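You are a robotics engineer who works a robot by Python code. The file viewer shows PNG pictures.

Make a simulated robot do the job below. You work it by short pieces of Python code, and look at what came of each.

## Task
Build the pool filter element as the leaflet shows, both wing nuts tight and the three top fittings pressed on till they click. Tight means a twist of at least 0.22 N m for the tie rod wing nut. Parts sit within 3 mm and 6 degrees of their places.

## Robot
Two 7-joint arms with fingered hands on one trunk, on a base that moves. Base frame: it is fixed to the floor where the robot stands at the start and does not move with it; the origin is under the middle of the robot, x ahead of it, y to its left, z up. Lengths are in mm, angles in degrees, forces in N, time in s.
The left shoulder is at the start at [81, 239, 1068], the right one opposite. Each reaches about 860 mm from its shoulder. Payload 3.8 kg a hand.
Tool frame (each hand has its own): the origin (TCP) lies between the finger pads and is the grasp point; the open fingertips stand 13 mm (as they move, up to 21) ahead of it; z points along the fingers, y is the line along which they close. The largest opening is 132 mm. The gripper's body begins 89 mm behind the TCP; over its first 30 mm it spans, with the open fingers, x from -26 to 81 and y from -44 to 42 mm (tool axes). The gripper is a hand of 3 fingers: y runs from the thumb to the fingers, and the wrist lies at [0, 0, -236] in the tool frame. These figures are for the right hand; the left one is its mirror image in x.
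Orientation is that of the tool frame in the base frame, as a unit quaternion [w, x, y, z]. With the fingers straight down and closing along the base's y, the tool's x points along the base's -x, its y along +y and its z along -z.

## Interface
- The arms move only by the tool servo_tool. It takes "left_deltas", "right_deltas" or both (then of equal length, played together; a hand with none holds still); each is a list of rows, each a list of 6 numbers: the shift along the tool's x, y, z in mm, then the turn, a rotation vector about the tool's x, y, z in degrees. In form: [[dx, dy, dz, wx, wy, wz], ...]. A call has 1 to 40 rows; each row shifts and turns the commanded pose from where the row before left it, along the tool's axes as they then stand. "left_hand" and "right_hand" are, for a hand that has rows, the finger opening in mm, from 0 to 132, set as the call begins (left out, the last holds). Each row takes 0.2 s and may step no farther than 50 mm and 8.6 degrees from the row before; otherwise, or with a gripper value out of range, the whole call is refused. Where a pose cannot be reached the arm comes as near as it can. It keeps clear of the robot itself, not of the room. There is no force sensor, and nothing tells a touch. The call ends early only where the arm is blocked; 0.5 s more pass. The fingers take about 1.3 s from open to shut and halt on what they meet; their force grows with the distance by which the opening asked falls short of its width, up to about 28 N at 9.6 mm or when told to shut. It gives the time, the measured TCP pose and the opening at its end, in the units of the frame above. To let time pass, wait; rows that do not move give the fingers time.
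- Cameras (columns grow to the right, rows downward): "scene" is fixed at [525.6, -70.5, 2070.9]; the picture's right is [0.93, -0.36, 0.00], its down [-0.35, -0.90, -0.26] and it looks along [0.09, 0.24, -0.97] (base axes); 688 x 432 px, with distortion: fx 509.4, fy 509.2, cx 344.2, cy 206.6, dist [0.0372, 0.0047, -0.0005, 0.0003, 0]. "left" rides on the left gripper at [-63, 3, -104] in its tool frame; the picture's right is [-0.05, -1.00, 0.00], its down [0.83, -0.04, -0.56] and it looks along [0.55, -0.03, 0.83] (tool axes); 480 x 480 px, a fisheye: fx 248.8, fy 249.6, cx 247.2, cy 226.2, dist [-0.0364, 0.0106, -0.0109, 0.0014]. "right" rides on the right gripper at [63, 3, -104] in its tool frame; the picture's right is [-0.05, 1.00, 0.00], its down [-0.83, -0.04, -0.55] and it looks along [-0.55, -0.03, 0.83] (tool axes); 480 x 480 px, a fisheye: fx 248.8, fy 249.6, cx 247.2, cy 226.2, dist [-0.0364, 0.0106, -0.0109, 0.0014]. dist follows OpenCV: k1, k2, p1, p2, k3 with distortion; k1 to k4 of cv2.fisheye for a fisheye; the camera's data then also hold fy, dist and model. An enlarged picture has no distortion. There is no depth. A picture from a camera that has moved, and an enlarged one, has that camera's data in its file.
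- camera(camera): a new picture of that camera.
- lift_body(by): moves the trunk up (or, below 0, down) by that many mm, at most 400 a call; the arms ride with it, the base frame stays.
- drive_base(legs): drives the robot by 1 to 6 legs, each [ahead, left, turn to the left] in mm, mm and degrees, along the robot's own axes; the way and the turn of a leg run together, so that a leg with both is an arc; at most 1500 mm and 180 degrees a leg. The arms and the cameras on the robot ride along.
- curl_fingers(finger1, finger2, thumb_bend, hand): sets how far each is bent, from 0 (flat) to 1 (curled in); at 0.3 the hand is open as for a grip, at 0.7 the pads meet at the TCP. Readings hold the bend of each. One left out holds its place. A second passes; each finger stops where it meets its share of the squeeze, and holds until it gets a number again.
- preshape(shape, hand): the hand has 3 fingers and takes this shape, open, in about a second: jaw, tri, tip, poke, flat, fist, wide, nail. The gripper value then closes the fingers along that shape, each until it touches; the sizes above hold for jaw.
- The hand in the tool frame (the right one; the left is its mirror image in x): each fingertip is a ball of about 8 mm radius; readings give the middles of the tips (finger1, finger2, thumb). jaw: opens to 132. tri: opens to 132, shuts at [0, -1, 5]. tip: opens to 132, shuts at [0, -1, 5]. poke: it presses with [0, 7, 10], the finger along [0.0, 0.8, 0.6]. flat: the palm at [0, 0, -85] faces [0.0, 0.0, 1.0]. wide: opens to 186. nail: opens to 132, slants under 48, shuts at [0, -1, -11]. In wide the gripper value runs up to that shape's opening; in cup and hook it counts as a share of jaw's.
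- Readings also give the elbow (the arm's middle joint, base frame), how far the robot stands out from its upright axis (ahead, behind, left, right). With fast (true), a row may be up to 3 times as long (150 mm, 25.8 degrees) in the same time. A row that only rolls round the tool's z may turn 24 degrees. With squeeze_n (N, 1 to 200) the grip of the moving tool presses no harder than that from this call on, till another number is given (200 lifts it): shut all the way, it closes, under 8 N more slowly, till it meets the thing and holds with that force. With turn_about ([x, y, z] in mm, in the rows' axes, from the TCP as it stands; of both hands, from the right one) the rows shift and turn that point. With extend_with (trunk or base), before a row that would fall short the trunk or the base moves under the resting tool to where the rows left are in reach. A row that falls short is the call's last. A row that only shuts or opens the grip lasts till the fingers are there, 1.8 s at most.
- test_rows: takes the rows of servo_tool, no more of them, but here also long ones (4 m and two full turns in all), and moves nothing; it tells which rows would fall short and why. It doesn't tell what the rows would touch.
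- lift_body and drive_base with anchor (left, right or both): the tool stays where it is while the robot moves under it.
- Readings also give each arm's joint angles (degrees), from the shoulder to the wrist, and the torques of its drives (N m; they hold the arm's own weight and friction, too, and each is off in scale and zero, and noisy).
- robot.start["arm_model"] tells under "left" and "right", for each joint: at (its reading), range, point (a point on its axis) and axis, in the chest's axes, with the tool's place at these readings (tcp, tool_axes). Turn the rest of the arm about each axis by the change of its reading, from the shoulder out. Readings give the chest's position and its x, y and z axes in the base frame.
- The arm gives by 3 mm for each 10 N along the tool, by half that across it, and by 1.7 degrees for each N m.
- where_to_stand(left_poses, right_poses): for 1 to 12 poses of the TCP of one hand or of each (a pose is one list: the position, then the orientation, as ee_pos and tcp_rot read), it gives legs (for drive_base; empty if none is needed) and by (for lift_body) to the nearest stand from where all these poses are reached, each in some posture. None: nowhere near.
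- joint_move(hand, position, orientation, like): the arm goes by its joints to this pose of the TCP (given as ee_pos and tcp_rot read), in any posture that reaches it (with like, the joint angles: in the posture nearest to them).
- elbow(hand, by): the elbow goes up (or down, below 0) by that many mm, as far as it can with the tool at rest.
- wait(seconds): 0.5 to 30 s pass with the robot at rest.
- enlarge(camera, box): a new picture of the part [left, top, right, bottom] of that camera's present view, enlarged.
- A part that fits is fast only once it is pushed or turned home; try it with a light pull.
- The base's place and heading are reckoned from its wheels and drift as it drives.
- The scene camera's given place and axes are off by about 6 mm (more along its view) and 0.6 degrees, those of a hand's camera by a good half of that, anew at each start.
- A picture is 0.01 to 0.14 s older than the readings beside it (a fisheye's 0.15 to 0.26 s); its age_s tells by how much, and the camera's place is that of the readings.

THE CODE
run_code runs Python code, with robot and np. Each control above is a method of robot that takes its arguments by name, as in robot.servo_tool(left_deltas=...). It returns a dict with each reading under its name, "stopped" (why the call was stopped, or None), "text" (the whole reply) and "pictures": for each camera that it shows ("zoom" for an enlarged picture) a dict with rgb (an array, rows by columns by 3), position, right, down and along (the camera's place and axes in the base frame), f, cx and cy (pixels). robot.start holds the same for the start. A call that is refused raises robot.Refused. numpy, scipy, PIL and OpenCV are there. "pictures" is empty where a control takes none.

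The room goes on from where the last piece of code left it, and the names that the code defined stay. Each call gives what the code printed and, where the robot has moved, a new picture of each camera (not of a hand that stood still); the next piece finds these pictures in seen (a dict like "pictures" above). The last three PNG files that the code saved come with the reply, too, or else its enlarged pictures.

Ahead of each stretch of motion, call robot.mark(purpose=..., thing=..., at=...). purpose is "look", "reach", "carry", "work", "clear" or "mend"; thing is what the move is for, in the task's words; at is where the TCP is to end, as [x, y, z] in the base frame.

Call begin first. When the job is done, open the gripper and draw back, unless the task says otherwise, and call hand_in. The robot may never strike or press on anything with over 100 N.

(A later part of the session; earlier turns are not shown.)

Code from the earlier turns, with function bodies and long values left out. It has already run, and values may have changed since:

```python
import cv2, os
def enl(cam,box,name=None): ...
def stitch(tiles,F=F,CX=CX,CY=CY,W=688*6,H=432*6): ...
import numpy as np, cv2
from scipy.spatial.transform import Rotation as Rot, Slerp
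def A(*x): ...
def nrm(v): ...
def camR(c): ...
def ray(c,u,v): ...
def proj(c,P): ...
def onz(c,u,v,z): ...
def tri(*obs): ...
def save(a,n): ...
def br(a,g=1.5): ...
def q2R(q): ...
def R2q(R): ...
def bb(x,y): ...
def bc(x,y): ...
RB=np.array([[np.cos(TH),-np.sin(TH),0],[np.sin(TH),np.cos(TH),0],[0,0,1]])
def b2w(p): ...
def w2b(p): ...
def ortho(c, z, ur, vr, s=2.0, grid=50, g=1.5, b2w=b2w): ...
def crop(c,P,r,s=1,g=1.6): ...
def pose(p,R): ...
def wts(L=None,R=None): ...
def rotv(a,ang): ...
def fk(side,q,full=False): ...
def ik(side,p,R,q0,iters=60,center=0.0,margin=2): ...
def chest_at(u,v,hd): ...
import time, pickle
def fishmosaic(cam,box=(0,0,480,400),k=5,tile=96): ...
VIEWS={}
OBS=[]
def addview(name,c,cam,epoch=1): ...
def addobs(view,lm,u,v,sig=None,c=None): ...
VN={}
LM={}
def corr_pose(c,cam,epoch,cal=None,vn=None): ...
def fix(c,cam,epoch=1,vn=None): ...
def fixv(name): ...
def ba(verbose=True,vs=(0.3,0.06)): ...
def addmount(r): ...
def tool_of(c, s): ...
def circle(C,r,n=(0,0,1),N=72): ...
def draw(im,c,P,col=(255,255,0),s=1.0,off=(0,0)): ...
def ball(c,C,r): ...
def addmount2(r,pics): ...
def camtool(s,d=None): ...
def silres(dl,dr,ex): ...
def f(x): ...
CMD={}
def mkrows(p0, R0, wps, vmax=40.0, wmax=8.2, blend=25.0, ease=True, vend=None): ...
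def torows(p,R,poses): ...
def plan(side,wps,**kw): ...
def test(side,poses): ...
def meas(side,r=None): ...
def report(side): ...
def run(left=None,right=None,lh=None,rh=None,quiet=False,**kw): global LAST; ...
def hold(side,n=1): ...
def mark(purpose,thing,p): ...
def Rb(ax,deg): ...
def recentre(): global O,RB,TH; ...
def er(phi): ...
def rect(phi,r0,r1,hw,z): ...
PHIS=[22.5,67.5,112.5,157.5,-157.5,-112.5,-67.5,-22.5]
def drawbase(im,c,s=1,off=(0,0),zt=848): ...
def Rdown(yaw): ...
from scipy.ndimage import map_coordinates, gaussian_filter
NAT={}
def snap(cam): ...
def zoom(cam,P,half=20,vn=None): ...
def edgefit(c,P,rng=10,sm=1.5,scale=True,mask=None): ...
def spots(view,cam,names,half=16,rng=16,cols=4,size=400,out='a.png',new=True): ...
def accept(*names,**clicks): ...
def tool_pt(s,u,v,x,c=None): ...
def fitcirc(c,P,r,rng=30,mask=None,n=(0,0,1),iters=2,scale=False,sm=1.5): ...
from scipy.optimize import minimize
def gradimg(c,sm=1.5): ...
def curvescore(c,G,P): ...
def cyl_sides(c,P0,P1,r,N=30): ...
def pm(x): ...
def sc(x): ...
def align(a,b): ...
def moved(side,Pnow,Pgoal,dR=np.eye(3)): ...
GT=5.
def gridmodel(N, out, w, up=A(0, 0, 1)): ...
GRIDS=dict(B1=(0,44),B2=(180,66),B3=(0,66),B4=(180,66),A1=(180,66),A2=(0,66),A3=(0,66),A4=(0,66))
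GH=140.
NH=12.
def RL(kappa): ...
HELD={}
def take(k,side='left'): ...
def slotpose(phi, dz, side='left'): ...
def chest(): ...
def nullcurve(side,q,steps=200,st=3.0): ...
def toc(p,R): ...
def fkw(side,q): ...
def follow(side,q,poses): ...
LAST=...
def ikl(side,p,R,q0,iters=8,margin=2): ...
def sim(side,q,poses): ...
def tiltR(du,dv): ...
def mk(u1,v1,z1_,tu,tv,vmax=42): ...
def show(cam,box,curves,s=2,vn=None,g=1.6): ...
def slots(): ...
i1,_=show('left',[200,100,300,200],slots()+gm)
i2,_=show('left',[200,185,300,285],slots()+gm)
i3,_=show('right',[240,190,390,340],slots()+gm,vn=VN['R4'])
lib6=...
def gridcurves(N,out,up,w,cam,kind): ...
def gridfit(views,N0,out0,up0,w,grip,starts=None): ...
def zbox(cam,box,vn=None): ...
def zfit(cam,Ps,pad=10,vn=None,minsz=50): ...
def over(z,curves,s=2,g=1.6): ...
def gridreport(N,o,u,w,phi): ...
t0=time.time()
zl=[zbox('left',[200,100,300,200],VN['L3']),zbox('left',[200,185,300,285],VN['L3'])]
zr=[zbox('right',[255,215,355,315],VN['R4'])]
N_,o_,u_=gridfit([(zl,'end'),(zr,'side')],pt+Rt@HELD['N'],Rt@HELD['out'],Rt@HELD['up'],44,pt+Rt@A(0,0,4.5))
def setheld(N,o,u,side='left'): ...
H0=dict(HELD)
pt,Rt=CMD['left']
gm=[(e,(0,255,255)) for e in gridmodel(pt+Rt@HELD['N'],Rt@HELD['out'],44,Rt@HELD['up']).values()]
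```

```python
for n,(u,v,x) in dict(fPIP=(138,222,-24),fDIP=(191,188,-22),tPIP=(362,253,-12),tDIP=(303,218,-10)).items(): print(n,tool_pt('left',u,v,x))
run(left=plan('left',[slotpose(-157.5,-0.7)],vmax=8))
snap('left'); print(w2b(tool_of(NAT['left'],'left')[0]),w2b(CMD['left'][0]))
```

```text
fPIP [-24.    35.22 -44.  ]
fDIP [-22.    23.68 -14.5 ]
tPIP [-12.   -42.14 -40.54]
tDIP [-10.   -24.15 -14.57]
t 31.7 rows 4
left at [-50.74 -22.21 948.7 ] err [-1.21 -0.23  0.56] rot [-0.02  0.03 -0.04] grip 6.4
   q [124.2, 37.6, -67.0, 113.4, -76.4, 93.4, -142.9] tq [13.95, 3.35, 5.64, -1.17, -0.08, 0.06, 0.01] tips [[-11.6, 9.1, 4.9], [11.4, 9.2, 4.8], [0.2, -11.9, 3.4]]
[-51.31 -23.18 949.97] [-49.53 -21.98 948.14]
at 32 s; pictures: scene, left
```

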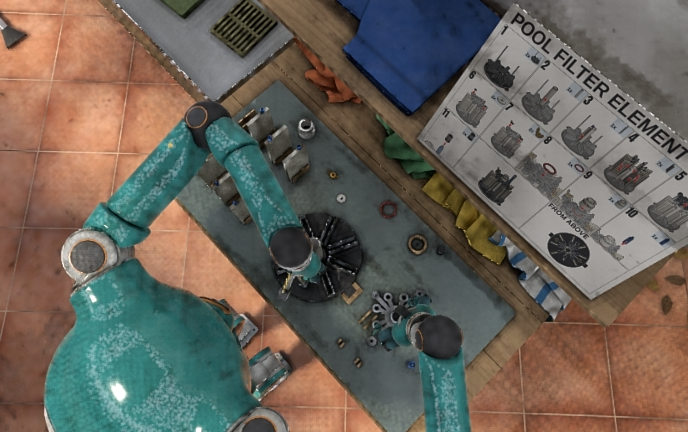

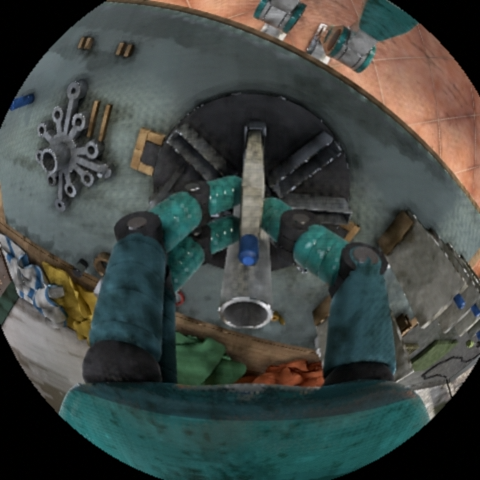

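```python
lib7=r'''
PLACED={}   # phi -> width
RACK=dict(GRIDS); 
def handpts(side,op):
    # spheres (centre in tool frame, radius) of the fingers at opening op (mm)
    f=lambda a,b: np.interp(op,[6.5,24,132],[a,b[0],b[1]])
    F=[(f(9.2,(20.6,74)),5),(f(23.7,(33,66)),-15),(f(35.2,(42,52)),-45),(26,-90)]
    T=[(f(-12,(-19.7,-75)),3.5),(f(-24.2,(-28,-67)),-15),(f(-42,(-46,-54)),-42),(-28,-90)]
    rad=[8,9.5,11.5,12]; S=[]
    for x,ch in ((12,F),(-12,F),(0,T)):
        for i in range(3):
            for t in np.linspace(0,1,5): S.append([x,ch[i][0]*(1-t)+ch[i+1][0]*t,ch[i][1]*(1-t)+ch[i+1][1]*t,rad[i]*(1-t)+rad[i+1]*t])
    sg=1 if side=='right' else -1
    for y in (-20,0,20): S.append([0,y,-110,27]); 
    S.append([63*sg,3,-106,18]); S.append([40*sg,3,-115,18]); S.append([-45*sg,0,-150,20])
    return np.array(S)
def d_cyl(P,c,r,zt):
    dr=np.hypot(P[:,0]-c[0],P[:,1]-c[1])-r; dz=P[:,2]-zt
    return np.where((dr<0)&(dz<0),np.maximum(dr,dz),np.hypot(np.maximum(dr,0),np.maximum(dz,0)))
def d_grid(P,N,ang,w):
    e=er(ang); n=er(ang+90); q=P-N
    d=np.stack([np.abs(q@e-(w/2-16))-w/2,np.abs(q@n)-5,q[:,2]+12],1)
    return np.minimum(np.linalg.norm(np.maximum(d,0),axis=1)+np.minimum(d.max(1),0),d_cyl(P,N,4.5,N[2]))
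EXTRA={}
def obst(P,skip=()):
    D={'rodL':d_cyl(P,(0,80),3,993.5),'rodR':d_cyl(P,(0,-80),3,993.5),'pipe':d_cyl(P,(0,0),16,970.5),'base':d_cyl(P,(0,0),104,851.3),'mat':P[:,2]-811.3}
    for ph,w in PLACED.items(): D[ph]=d_grid(P,er(ph)*49+A(0,0,973.3),ph,w)
    for k,(a,w) in RACK.items(): D[k]=d_grid(P,w2b(LM[k]),a,w)
    for k,f in EXTRA.items(): D[k]=f(P)
    return {k:v for k,v in D.items() if k not in skip}
def heldpts():
    n=np.cross(HELD['up'],HELD['out']); S=[]
    for a in np.linspace(-11,HELD['w']-21,8):
        for h in np.linspace(17,147,10): S.append([*(HELD['N']+HELD['out']*a-HELD['up']*h),5.5])
    return np.array(S)
def clearance(S,poses,skip=(),sub=3,top=4):
    best={}
    for i in range(len(poses)):
        for t in (np.linspace(0,1,sub+1)[1:] if i else [1]):
            p=poses[i][0]*t+poses[i-1][0]*(1-t); R=poses[i][1] if t==1 else poses[i-1][1]@Rot.from_rotvec(Rot.from_matrix(poses[i-1][1].T@poses[i][1]).as_rotvec()*t).as_matrix()
            for k,d in obst(w2b(p+S[:,:3]@R.T),skip).items():
                m=(d-S[:,3]).min()
                if k not in best or m<best[k][0]: best[k]=(round(float(m),1),i)
    return sorted(best.items(),key=lambda t:t[1][0])[:top]
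'''
open('lib7.py','w').write(lib7); exec(lib7)
del RACK['B1']; PLACED[-157.5]=44
for rt in (55,57,59):
  for dep in (8,11):
    for rel in (0,3):
        pz=(b2w(er(-112.5)*rt+A(0,0,961.3-dep+4.5+rel)),RL(67.5))
        print(rt,dep,rel,clearance(handpts('left',14),[pz],top=2))
```

```text
55 8 0 [(-157.5, (-3.1, 0)), ('rodR', (5.9, 0))]
55 8 3 [(-157.5, (-2.7, 0)), ('rodR', (5.9, 0))]
55 11 0 [(-157.5, (-3.7, 0)), ('rodR', (5.9, 0))]
55 11 3 [(-157.5, (-3.1, 0)), ('rodR', (5.9, 0))]
57 8 0 [(-157.5, (-1.5, 0)), ('rodR', (3.9, 0))]
57 8 3 [(-157.5, (-1.1, 0)), ('rodR', (3.9, 0))]
57 11 0 [(-157.5, (-2.2, 0)), ('rodR', (3.9, 0))]
57 11 3 [(-157.5, (-1.5, 0)), ('rodR', (3.9, 0))]
59 8 0 [(-157.5, (0.2, 0)), ('rodR', (1.9, 0))]
59 8 3 [(-157.5, (0.5, 0)), ('rodR', (1.9, 0))]
59 11 0 [(-157.5, (-0.5, 0)), ('rodR', (1.9, 0))]
59 11 3 [(-157.5, (0.2, 0)), ('rodR', (1.9, 0))]
at 32 s; pictures: none, as the robot has not moved
```

```python
def grasppose(k,rt,dep):
    N=w2b(LM[k]); return b2w(N+er(GRIDS[k][0])*(rt-49)+A(0,1.0,-12-dep+4.5)),RL(0)
def reachplan(g,via=None,zc=1030):
    p,R=CMD['left']; pb=w2b(p); gb=w2b(g[0])
    k0=np.degrees(np.arctan2(*(RB.T@-R[:,0])[[1,0]]))
    wps=[(p+A(0,0,zc-pb[2]),R,22),(b2w((pb+gb)/2*A(1,1,0)+A(0,0,zc+8)),RL(k0/2),60),(b2w([gb[0],gb[1],zc-15]),g[1],25),g]
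    return plan('left',wps,vmax=40)
g=grasppose('B4',58.5,9); ps=reachplan(g)
print(clearance(handpts('left',26),ps))
r=test('left',ps); qs,em=sim('left',A(LAST['left_joint angles']),ps); print(np.round(qs[-1]),em)
if 'every row is in reach' in r['text']:
    mark('clear','short grid',ps[2][0]); run(left=hold('left'),lh=26)
    mark('reach','grid',g[0]); run(left=ps)
```

```text
[(-157.5, (6.4, 0)), ('B4', (6.7, 23)), ('B3', (16.6, 23)), ('rodR', (24.0, 0))]
left 24 every row is in reach | left fingertips at the last pose, as now bent (base frame): [[590.0, 386.0, 942.0], [568.0, 377.0, 942.0], [587.0, 362.0, 944.0]]
[126.  67. -85.  97. -73.  89. -33.] 0.01283832381080353
t 32.8 rows 1
left at [-50.62 -21.93 948.3 ] err [-1.09  0.05  0.16] rot [-0.02  0.03 -0.04] grip 26.3
   q [124.2, 37.6, -67.1, 113.5, -76.4, 93.4, -142.9] tq [14.28, 4.1, 6.21, -1.37, -0.05, -0.05, -0.03] tips [[-12.4, 20.9, 5.3], [11.9, 21.2, 5.0], [-0.2, -22.3, 4.1]]
t 38.1 rows 24
left at [120.98 193.75 946.8 ] err [-0.55  0.86 -0.02] rot [ 0.25  0.07 -0.03] grip 26.6
   q [125.4, 66.8, -84.5, 96.8, -73.5, 89.4, -33.3] tq [14.55, 3.36, 6.34, -1.41, -0.1, -0.13, -0.07] tips [[-12.4, 20.9, 5.3], [11.9, 21.2, 5.0], [-0.2, -22.3, 4.1]]
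at 38 s; pictures: scene, left
```

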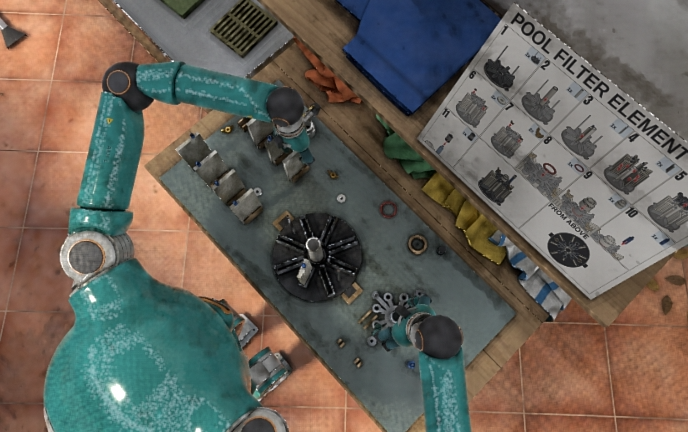

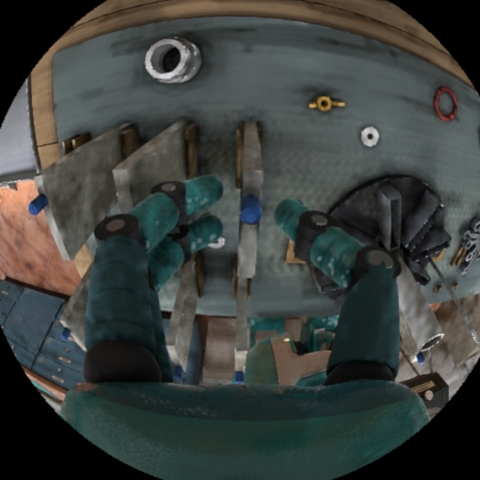

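```python
def nipcheck(phis,out='a.png'):
    snap('scene'); snap('right'); ims=[]
    for ph in phis:
        N=b2w(er(ph)*49+A(0,0,973.3)); row=[]
        gm=[(e,(0,255,255)) for e in gridmodel(N,RB@er(ph),PLACED[ph]).values()]
        z=fix(zoom('scene',N-A(0,0,5),14),'scene'); im=over(z,gm[-2:]+[gm[i] for i in (2,6)],1); row.append(cv2.resize(im,(572,360)))
        z=fix(zoom('right',N-A(0,0,8),16,VN['R4']),'right',vn=VN['R4']); row.append(over(z,gm,0.75))
        ims.append(np.hstack(row))
    save(np.vstack(ims),out)
nipcheck([-157.5])
def nip_in_tool(k):
    snap('left'); z=fix(zoom('left',LM[k],22),'left'); N,r_=fitcirc(z,LM[k],2.35,24); pt,Rt=tool_of(NAT['left'],'left')
    save(over(z,[circle(N,2.35),(circle(LM[k],2.35),(0,255,255))],1),'b.png')
    print('nipple in tool',Rt.T@(N-pt),'planned',CMD['left'][1].T@(LM[k]-CMD['left'][0]))
nip_in_tool('B4')
```

```text
nipple in tool [-12.3   -2.75 -15.27] planned [ -9.5  -1.  -16.5]
at 38 s; pictures: a.png, b.png
```

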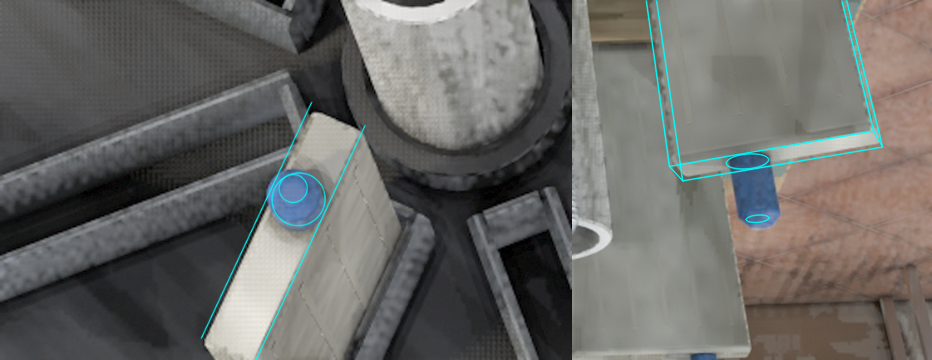

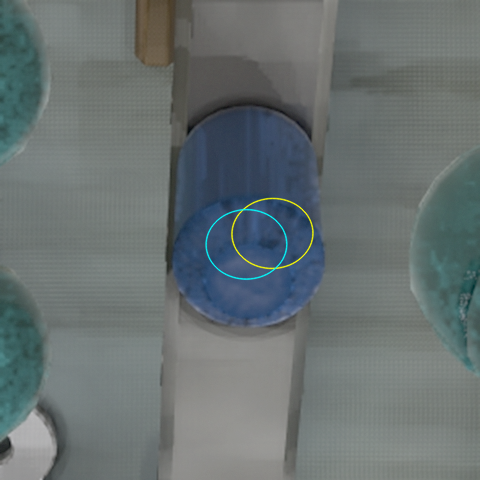

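```python
def take(k,tilt=1.8):
    p,R=CMD['left']; N=R.T@(LM[k]-p); g=A(0,-1.2,4.5); dR=rotv([1,0,0],np.radians(tilt))
    N=A(N[0],-1.2,N[2]-0.7)
    HELD.clear(); HELD.update(name=k,N=g+dR@(N-g),out=dR@R.T@(RB@er(GRIDS[k][0])),up=dR@R.T@A(0,0,1),w=GRIDS[k][1])
def kap(R): return np.degrees(np.arctan2(*(RB.T@-R[:,0])[[1,0]]))
def carryplan(phi,vias,dz=38,vmax=42):
    p,R=CMD['left']; hov=slotpose(phi,dz); k1=kap(hov[1])
    wps=[(p+A(0,0,40),R,15)]+[(b2w(v[:3]),RL(k1*v[3]) if v[3]<1 else hov[1],v[4]) for v in vias]+[hov]
    ps=plan('left',wps,vmax=vmax)
    print('held',clearance(heldpts(),ps[1:],skip=(HELD['name'],'mat')),'\nhand',clearance(handpts('left',6.5),ps,skip=(HELD['name'],)))
    qs,em=sim('left',A(LAST['left_joint angles']),ps); print(np.round(qs[-1]),'max j6',qs[:,5].max(),em)
    r=test('left',ps+[slotpose(phi,0)]); return ps,'every row is in reach' in r['text']
mark('reach','grid',CMD['left'][0]); run(left=hold('left'),lh=0,squeeze_n=20)
take('B4'); print(HELD); h=w2b(slotpose(-112.5,38)[0]); print(h)
ps,ok=carryplan(-112.5,[(115,180,1120,0.25,60),(20,10,1135,0.8,40),(h[0],h[1],1130,1,30)])
```

```text
t 39.4 rows 1
left at [121.18 193.99 946.5 ] err [-0.34  1.1  -0.32] rot [ 0.25  0.07 -0.03] grip 4.9
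   q [125.4, 66.8, -84.5, 96.9, -73.5, 89.4, -33.4] tq [14.81, 2.76, 6.36, -1.47, -0.09, -0.1, -0.02] tips [[-12.3, 10.7, 5.2], [11.3, 9.5, 5.0], [0.6, -10.4, 3.8]]
{'name': 'B4', 'N': array([ -9.5 ,  -0.52, -17.19]), 'out': array([ 1., -0., -0.]), 'up': array([ 0.  ,  0.03, -1.  ]), 'w': 66}
[-23.36 -53.64 994.14]
held [('base', (7.5, 13)), ('pipe', (14.4, 10)), (-157.5, (17.0, 10)), ('rodR', (19.5, 9))] 
hand [('rodR', (9.5, 14)), (-157.5, (19.7, 14)), ('pipe', (28.9, 14)), ('B3', (32.3, 0))]
[149.  35. -91.  97. -55.  80.  65.] max j6 106.40060172738784 0.01291301643555058
left 16 every row is in reach | left fingertips at the last pose, as now bent (base frame): [[531.0, 103.0, 952.0], [531.0, 79.0, 952.0], [552.0, 90.0, 952.0]]
at 39 s; pictures: scene, left
```

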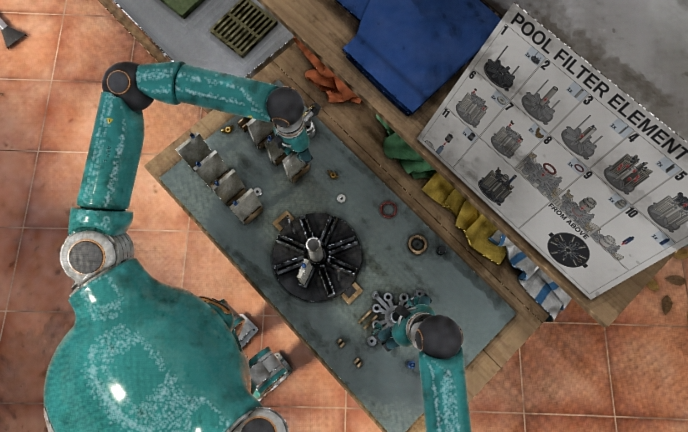

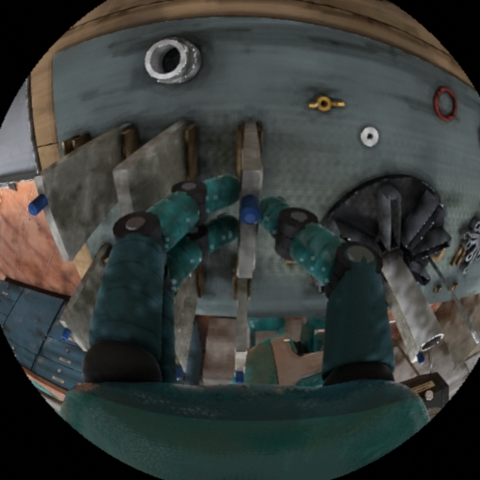

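```python
def hovermeasure(phi,side_view=True):
    snap('left'); snap('right'); pt,Rt=tool_of(NAT['left'],'left'); w=HELD['w']
    N0,o0,u0=pt+Rt@HELD['N'],Rt@HELD['out'],Rt@HELD['up']; E=gridmodel(N0,o0,w,u0); a=1 if (NAT['left']['position']-N0)@o0>0 else 0
    zl=[zfit('left',[E['t',a,1],E['t',a,0]],pad=22),zfit('left',[E['t',a,0],E['t',1-a,0],E['nt']],pad=14)]
    zr=[zfit('right',[E['v',0,1],E['v',1,-1],E['v',0,-1],E['v',1,1]],pad=8,vn=VN['R4'])]
    N,o,u=gridfit([(zl,'end')]+([(zr,'side')] if side_view else []),N0,o0,u0,w,pt+Rt@A(0,0,4.5),starts=[A(0,b,0,a_,0,0) for a_ in (-1.2,0,1.2) for b in (-.7,.7)])
    gridreport(N,o,u,w,phi); print('camera tool',w2b(pt),'cmd',w2b(CMD['left'][0]))
    gm=[(e,(0,255,255)) for e in gridmodel(N,o,w,u).values()]
    save(np.hstack([over(z,slots()+gm,1.35,2) for z in zl+zr]),'a.png')
    return N,o,u,zl,zr
if ok:
    mark('carry','grid',slotpose(-112.5,0)[0]); run(left=ps)
    N_,o_,u_,zl,zr=hovermeasure(-112.5,False)
```

```text
t 42.9 rows 15
left at [-25.46 -53.46 994.1 ] err [-2.1   0.18 -0.04] rot [ 0.24 -0.03 -0.16] grip 5.0
   q [150.0, 35.0, -92.6, 97.3, -54.3, 79.4, 64.3] tq [14.58, 5.53, 5.55, -3.14, -0.01, -0.03, 0.0] tips [[-12.3, 10.7, 5.2], [11.3, 9.5, 5.0], [0.6, -10.4, 3.8]]
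[(np.float64(-19.52), [0.2, -0.2, -0.5, 0.2, -0.6, -0.1]), (np.float64(-19.52), [0.2, -0.2, -0.3, 0.2, -0.6, -0.1]), (np.float64(-19.52), [0.2, -0.2, -0.4, 0.2, -0.6, -0.2])]
nipple r,lat,z 50.040745130745805 -1.4939413075033026 1010.7505299236446 | bottom r,lat,z 50.9284448722684 -1.1011122600705785 858.7536297101587 | yaw -0.20580254733332137
camera tool [-24.93 -54.02 994.1 ] cmd [-23.36 -53.64 994.14]
at 43 s; pictures: scene, left, a.png
```

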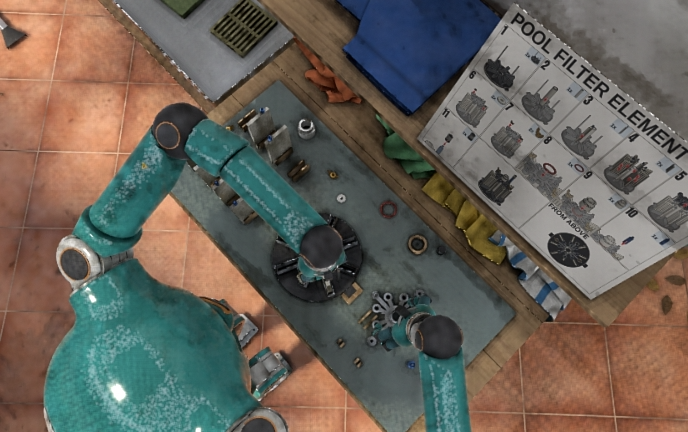

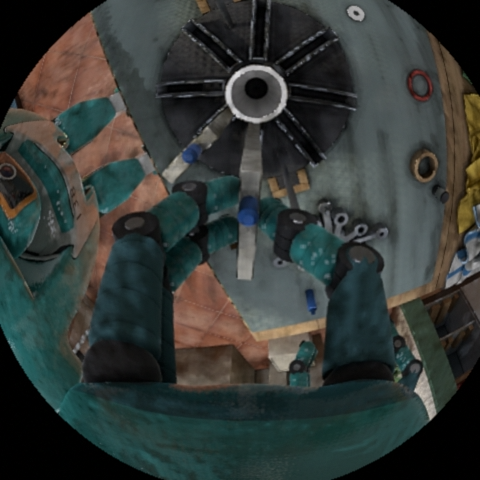

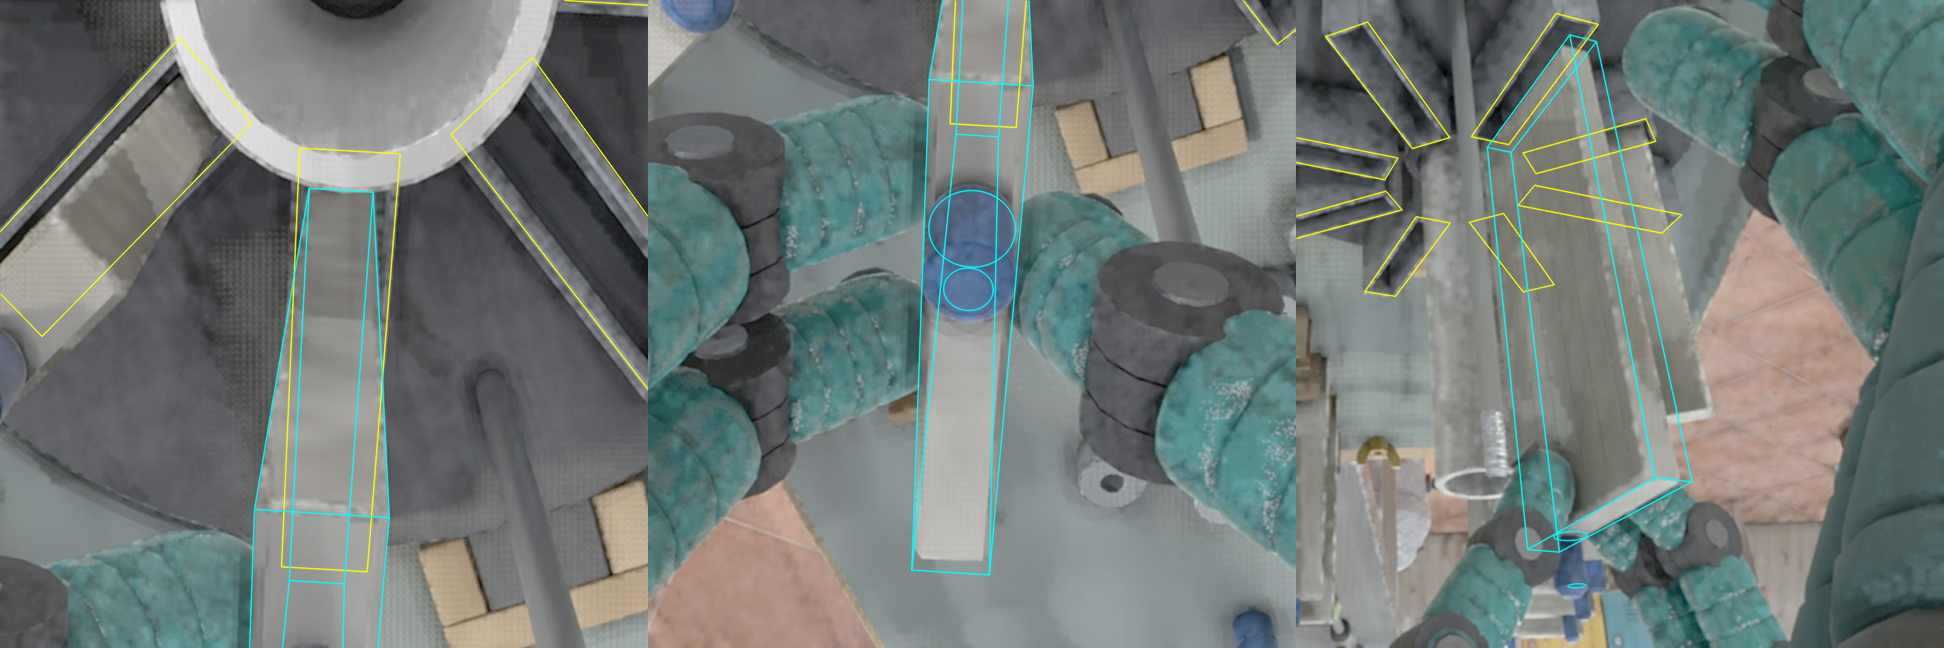

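```python
def edgesum(z,G,P):
    uv=proj(z,P); t=np.gradient(uv,axis=0); t/=np.linalg.norm(t,axis=1)[:,None]+1e-9
    m=(uv>1).all(1)&(uv[:,0]<z['rgb'].shape[1]-2)&(uv[:,1]<z['rgb'].shape[0]-2)
    if not m.any(): return 0
    co=[uv[m,1],uv[m,0]]
    g=np.stack([map_coordinates(G[0][...,k],co,order=1)*t[m,1]-map_coordinates(G[1][...,k],co,order=1)*t[m,0] for k in range(3)],1)
    return np.sqrt(np.linalg.norm(g,axis=1)+0.1).sum()/len(P)
def basecurves(skip=()):
    C=[(circle(LM['pipe2'],15.8),2),(circle(LM['pipe2'],13),2)]
    for ph in PHIS:
        if ph in skip: continue
        for b in (1,-1): C.append((b2w(np.linspace(er(ph)*32,er(ph)*(78 if ph==-157.5 else 100),30)+er(ph+90)*b*8+A(0,0,851.2)),1))
    return C
def register(cam,curves,boxes,name=None):
    raw=[robot.enlarge(camera=cam,box=[int(x) for x in b])['pictures']['zoom'] for b in boxes]
    sg=A(.55,.55,.55,.06,.06,.06); x=np.zeros(6)
    for sm in (3,1.2):
        Gs=[gradimg(z,sm) for z in raw]
        def cost(y):
            zs=[fix(z,cam,vn=y*sg) for z in raw]
            return -sum(w*edgesum(z,G,P) for z,G in zip(zs,Gs) for P,w in curves)+0.06*(y@y)
        r=minimize(cost,x,method='Nelder-Mead',options=dict(initial_simplex=x+np.vstack([np.zeros(6),np.eye(6)*(1 if sm>2 else .4)]),maxfev=250,xatol=.05,fatol=.003)); x=r.x
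    print('vn',x*sg,r.fun,cost(np.zeros(6)))
    return x*sg,[fix(z,cam,vn=x*sg) for z in raw]
cv=basecurves(skip=(-157.5,))
vn,zs=register('left',cv,[[150,0,270,120],[245,0,365,120],[225,80,345,200]])
save(np.hstack([over(z,[c for c,w in cv],1.35,2) for z in zs]),'b.png')
def refix(z,cam,vn): 
    o=dict(z); c=fix(NAT[cam],cam,vn=vn); o.update({k:c[k] for k in ('position','right','down','along')}); return o
zl=[refix(z,'left',vn) for z in zl]
_gc=gridcurves
def gridcurves(N,out,up,w,cam,kind):
    if kind=='endnb': E=_gc(N,out,up,w,cam,'end'); del E[2]; return E
    return _gc(N,out,up,w,cam,kind)
pt,Rt=tool_of(NAT['left'],'left'); N0,o0,u0=pt+Rt@HELD['N'],Rt@HELD['out'],Rt@HELD['up']
N_,o_,u_=gridfit([(zl,'endnb'),(zr,'side')],N0,o0,u0,66,pt+Rt@A(0,0,4.5),starts=[A(0,b,0,0,a_,0) for a_ in (-0.7,0.7) for b in (-.7,.7)])
gridreport(N_,o_,u_,66,-112.5); gm=[(e,(0,255,255)) for e in gridmodel(N_,o_,66,u_).values()]
save(np.hstack([over(z,slots()+gm,1.35,2) for z in zl+zr]),'a.png')
```

```text
vn [ 0.64  0.24 -1.    0.03 -0.16  0.21] -151.4405926934365 -117.54679203109357
[(np.float64(-21.44), [-0.8, 0.2, -0.1, 0.0, 2.1, -0.5]), (np.float64(-21.42), [-0.8, 0.2, 0.5, 0.3, 1.4, -0.4]), (np.float64(-21.35), [-1.6, 0.2, 0.6, 0.3, 1.0, -0.2])]
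nipple r,lat,z 50.0258437683567 -1.0461035958793194 1011.4917416707145 | bottom r,lat,z 43.737697401647495 -1.1653468840626393 859.6219125527851 | yaw -0.5458005258060371
at 43 s; pictures: b.png, a.png
```

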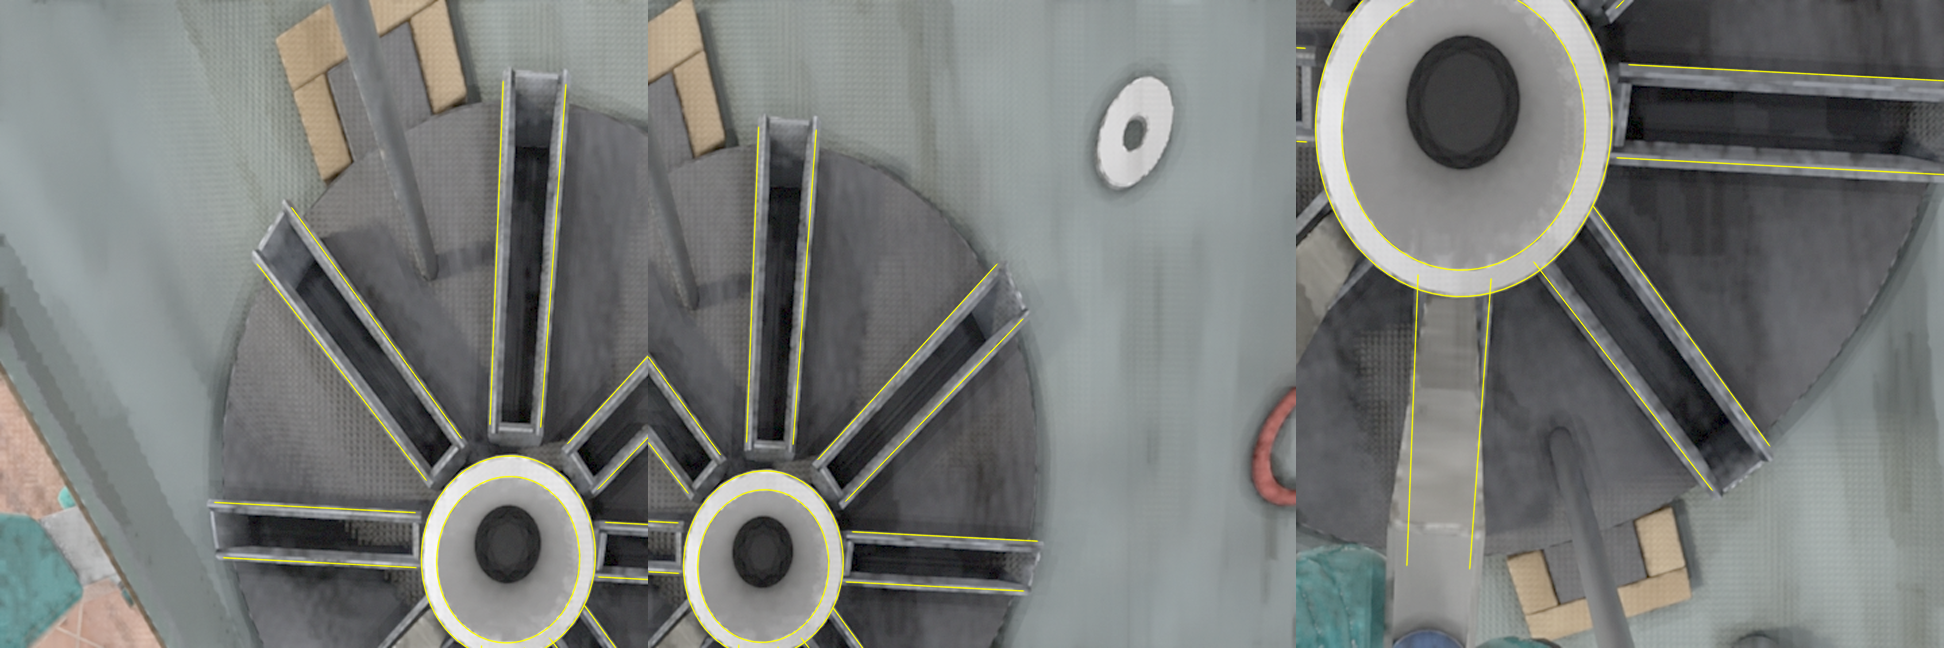

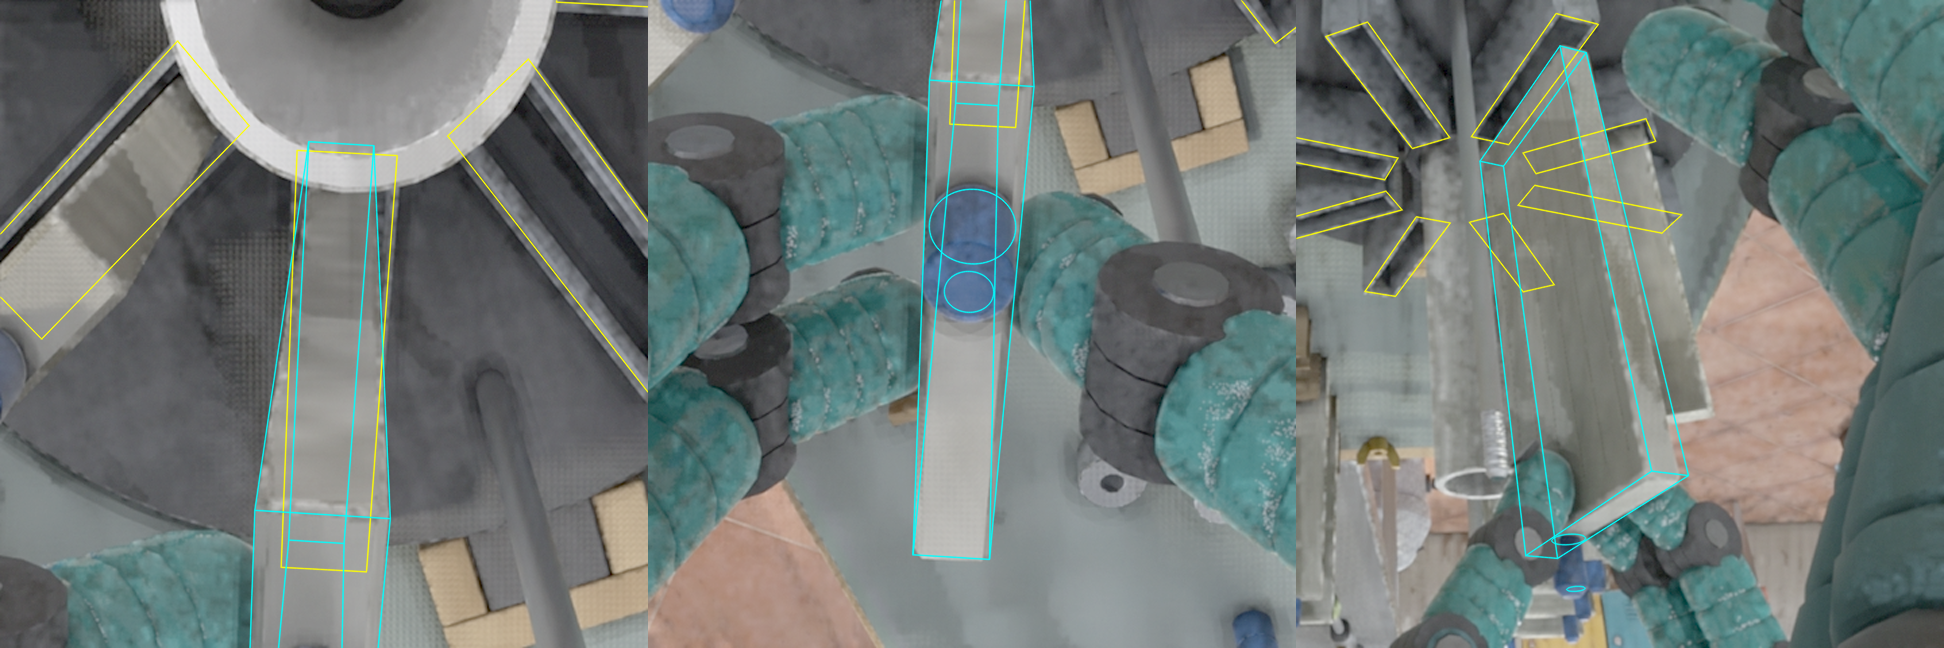

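```python
print(NAT['right']['position'],VIEWS['R4']['c']['position'])
def gm_at(r,lat,z,phi,w=66): return [(e,(0,255,255)) for k,e in gridmodel(b2w(er(phi)*r+er(phi+90)*lat+A(0,0,z+152)),RB@er(phi),w).items() if k[0] in 'ht' and k[2]==1]
z1=zbox('right',[255,200,315,260],VN['R4']); 
save(np.hstack([over(z1,[],2,2),over(z1,slots()+gm_at(49,-1.1,859.3,-112.5),2,2)]),'a.png')
```

```text
[ 679.8 -141.8 1068.5] [ 680.3 -143.1 1068.7]
at 43 s; pictures: a.png
```

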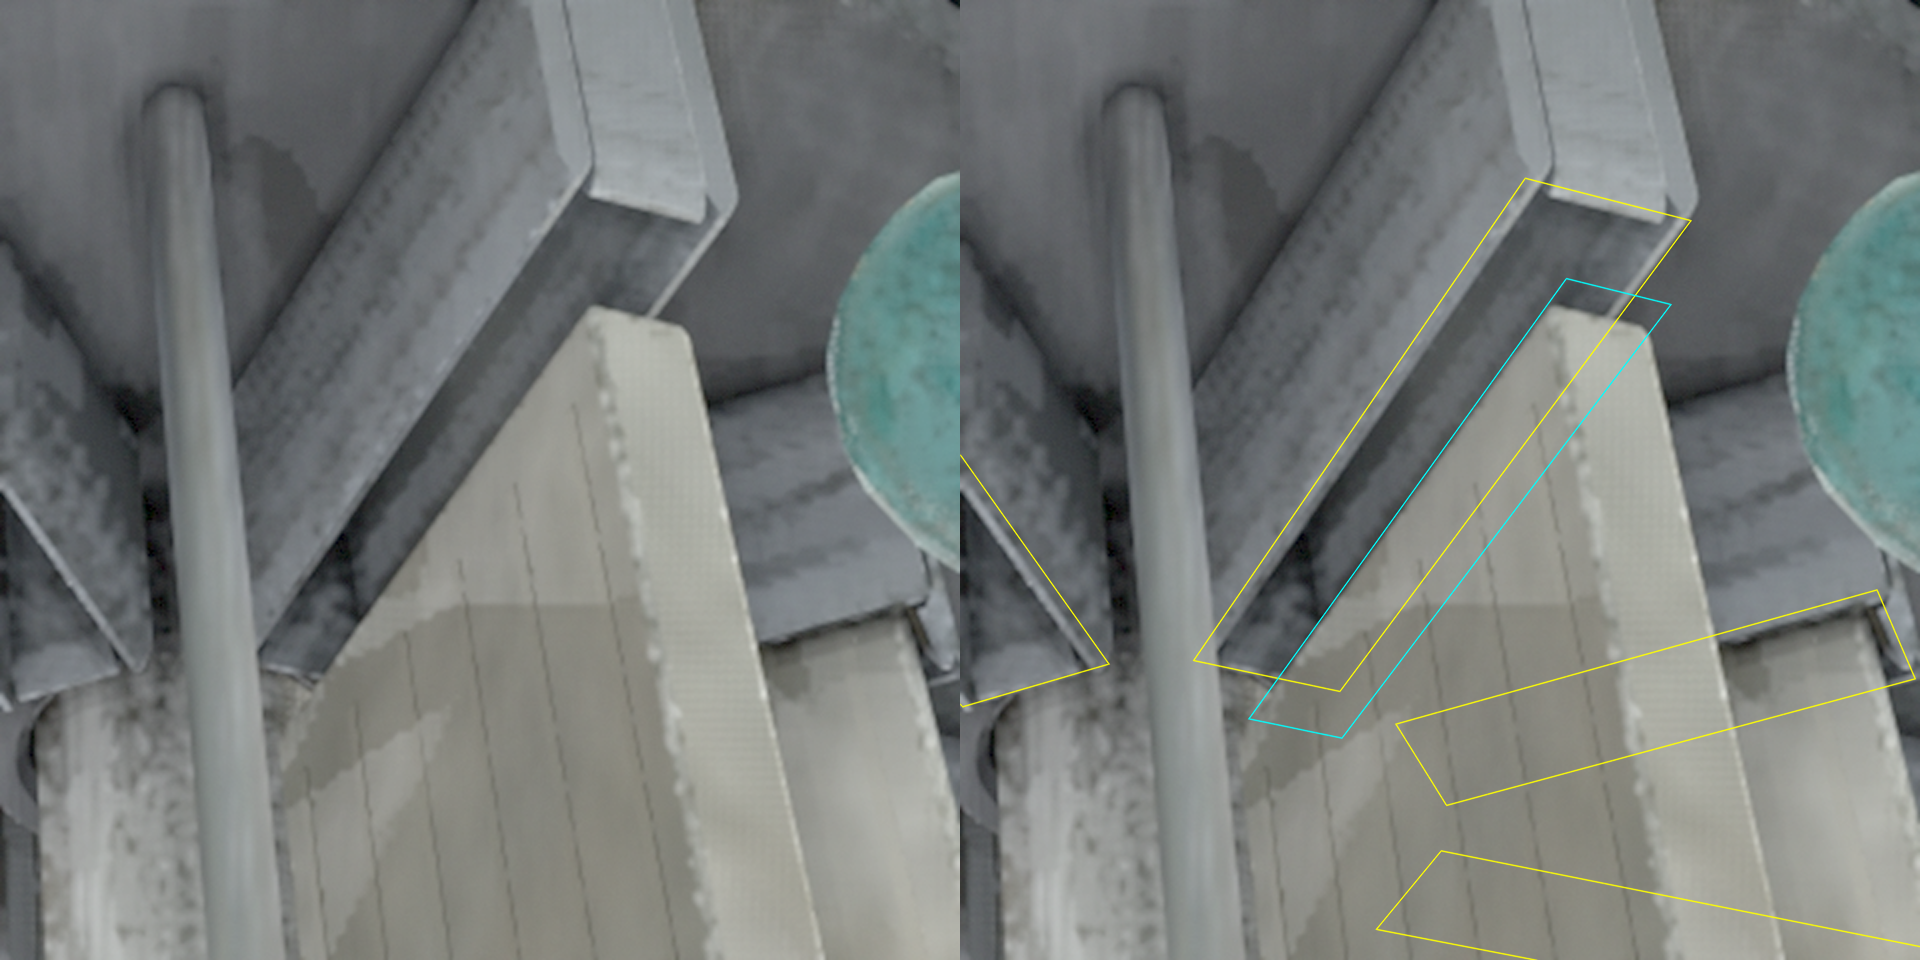

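```python
def gridcurves(N,out,up,w,cam,kind):
    if kind=='endnb': E=_gc(N,out,up,w,cam,'end'); del E[2]; return E
    if kind=='end': return _gc(N,out,up,w,cam,kind)
    out=nrm(out-up*(out@up)); n=np.cross(up,out); top=N-up*NH
    C=lambda a,b,c_: top+out*(-15.7+a*(w-0.6))+n*(GT-0.3)*b-up*(0.3+(GH-0.6)*c_)
    b=1 if (cam-top)@n>0 else -1; E=[]
    for a in (0,1):
        endvis=(cam-C(a,0,.5))@out*(1 if a else -1)>0
        E.append((np.linspace(C(a,-b if endvis else b,0.15),C(a,-b if endvis else b,0.97),40),1.0))
        if endvis: E.append((np.linspace(C(a,.7,1),C(a,-.7,1),8),1.0))
    E.append((np.linspace(C(0.05,b,1),C(0.95,b,1),20),1.0))
    return E
def regright():
    cv=[(b2w(np.linspace(er(ph)*32,er(ph)*(78 if ph==-157.5 else 100),30)+er(ph+90)*b*8+A(0,0,851.2)),1) for ph in PHIS for b in (1,-1) if ph not in PLACED]+[(circle(LM['neck'],15.9),3),(circle(LM['mholeN'],10.9),3),(circle(LM['mholeF'],10.9),3)]
    return register('right',cv,[[215,190,315,290],[140,70,250,180],[220,60,330,170]])
vr,zs=regright()
zr=[zbox('right',[255,200,315,260],vr),zbox('right',[245,240,345,340],vr)]
N_,o_,u_=gridfit([(zl,'endnb'),(zr,'side')],N0,o0,u0,66,pt+Rt@A(0,0,4.5),starts=[A(0,0.2,b,0.2,a_,0) for a_ in (0.3,1.3) for b in (-.5,.5)])
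gridreport(N_,o_,u_,66,-112.5); gm=[(e,(0,255,255)) for e in gridmodel(N_,o_,66,u_).values()]
save(np.hstack([over(z,slots()+gm,1.35,2) for z in zl[1:]+zr]),'a.png')
```

```text
vn [-0.1  -0.92 -0.72  0.08 -0.17  0.08] -76.67320234308626 -47.77656433293686
[(np.float64(-27.38), [-0.6, 0.2, -0.5, 0.4, 1.1, -0.1]), (np.float64(-27.35), [-0.6, 0.3, -0.4, 0.4, 1.0, -0.0]), (np.float64(-27.2), [-0.5, 0.5, 0.0, 0.4, 0.8, 0.5])]
nipple r,lat,z 49.82358402685224 -1.1597416621131724 1010.9644897282966 | bottom r,lat,z 46.332206497907045 -0.2894527125277061 859.0070849067657 | yaw -0.1640278911857337
at 43 s; pictures: a.png
```

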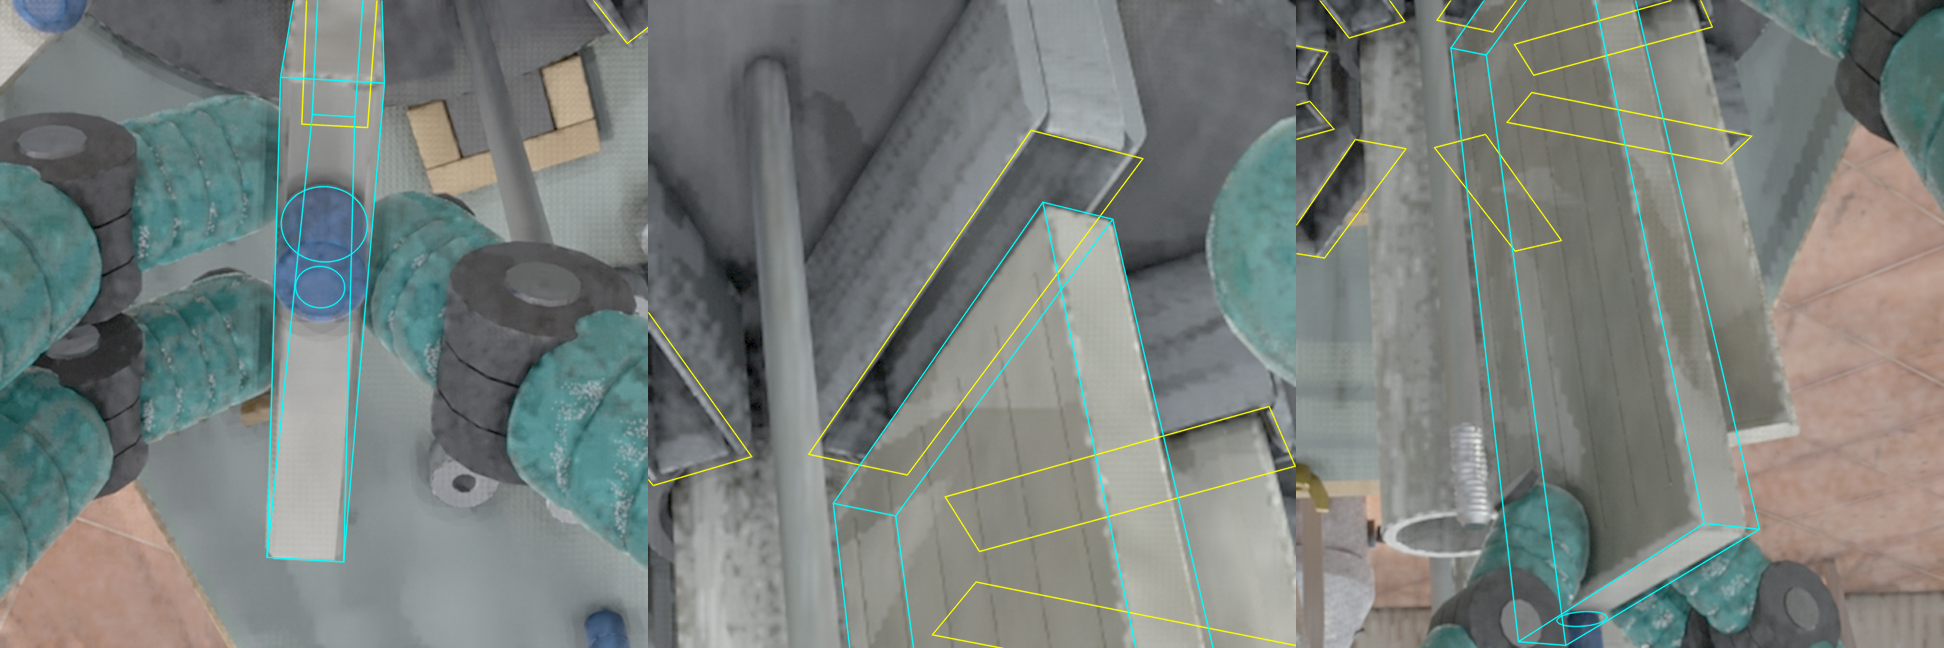

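```python
setheld(N_+RB@er(-22.5)*0.4,o_,u_)
def enter(phi,dz=20):
    mark('carry','grid',slotpose(phi,0)[0])
    run(left=plan('left',[(*slotpose(phi,33),3),slotpose(phi,dz)],vmax=6))
    snap('left'); snap('right'); print('camera tool',w2b(tool_of(NAT['left'],'left')[0]),'cmd',w2b(CMD['left'][0]))
    pt,Rt=CMD['left']; E=gridmodel(pt+Rt@HELD['N'],Rt@HELD['out'],HELD['w'],Rt@HELD['up']); gm=[(e,(0,255,255)) for e in E.values()]
    S_=rect(phi,30,102,8,851)
    save(np.hstack([over(zfit('left',[S_],pad=12),[],1.6,2),over(zfit('right',[S_],pad=8,vn=vr),gm,1.6,2)]),'a.png')
enter(-112.5)
print(clearance(handpts('left',13),[slotpose(-112.5,3)]))
```

```text
t 44.1 rows 5
left at [-22.38 -53.85 976.8 ] err [ 0.18 -0.35  0.12] rot [-0.04  0.08  0.02] grip 5.0
   q [147.9, 35.7, -93.0, 98.9, -55.4, 76.7, 64.8] tq [13.96, 4.9, 5.46, -2.96, -0.02, -0.05, 0.0] tips [[-12.3, 10.7, 5.2], [11.3, 9.5, 5.0], [0.6, -10.4, 3.8]]
camera tool [-23.53 -53.68 977.97] cmd [-22.56 -53.5  976.68]
[(-157.5, (-0.2, 0)), ('rodR', (3.4, 0)), ('pipe', (24.3, 0)), ('rodL', (81.8, 0))]
at 44 s; pictures: scene, left, a.png
```

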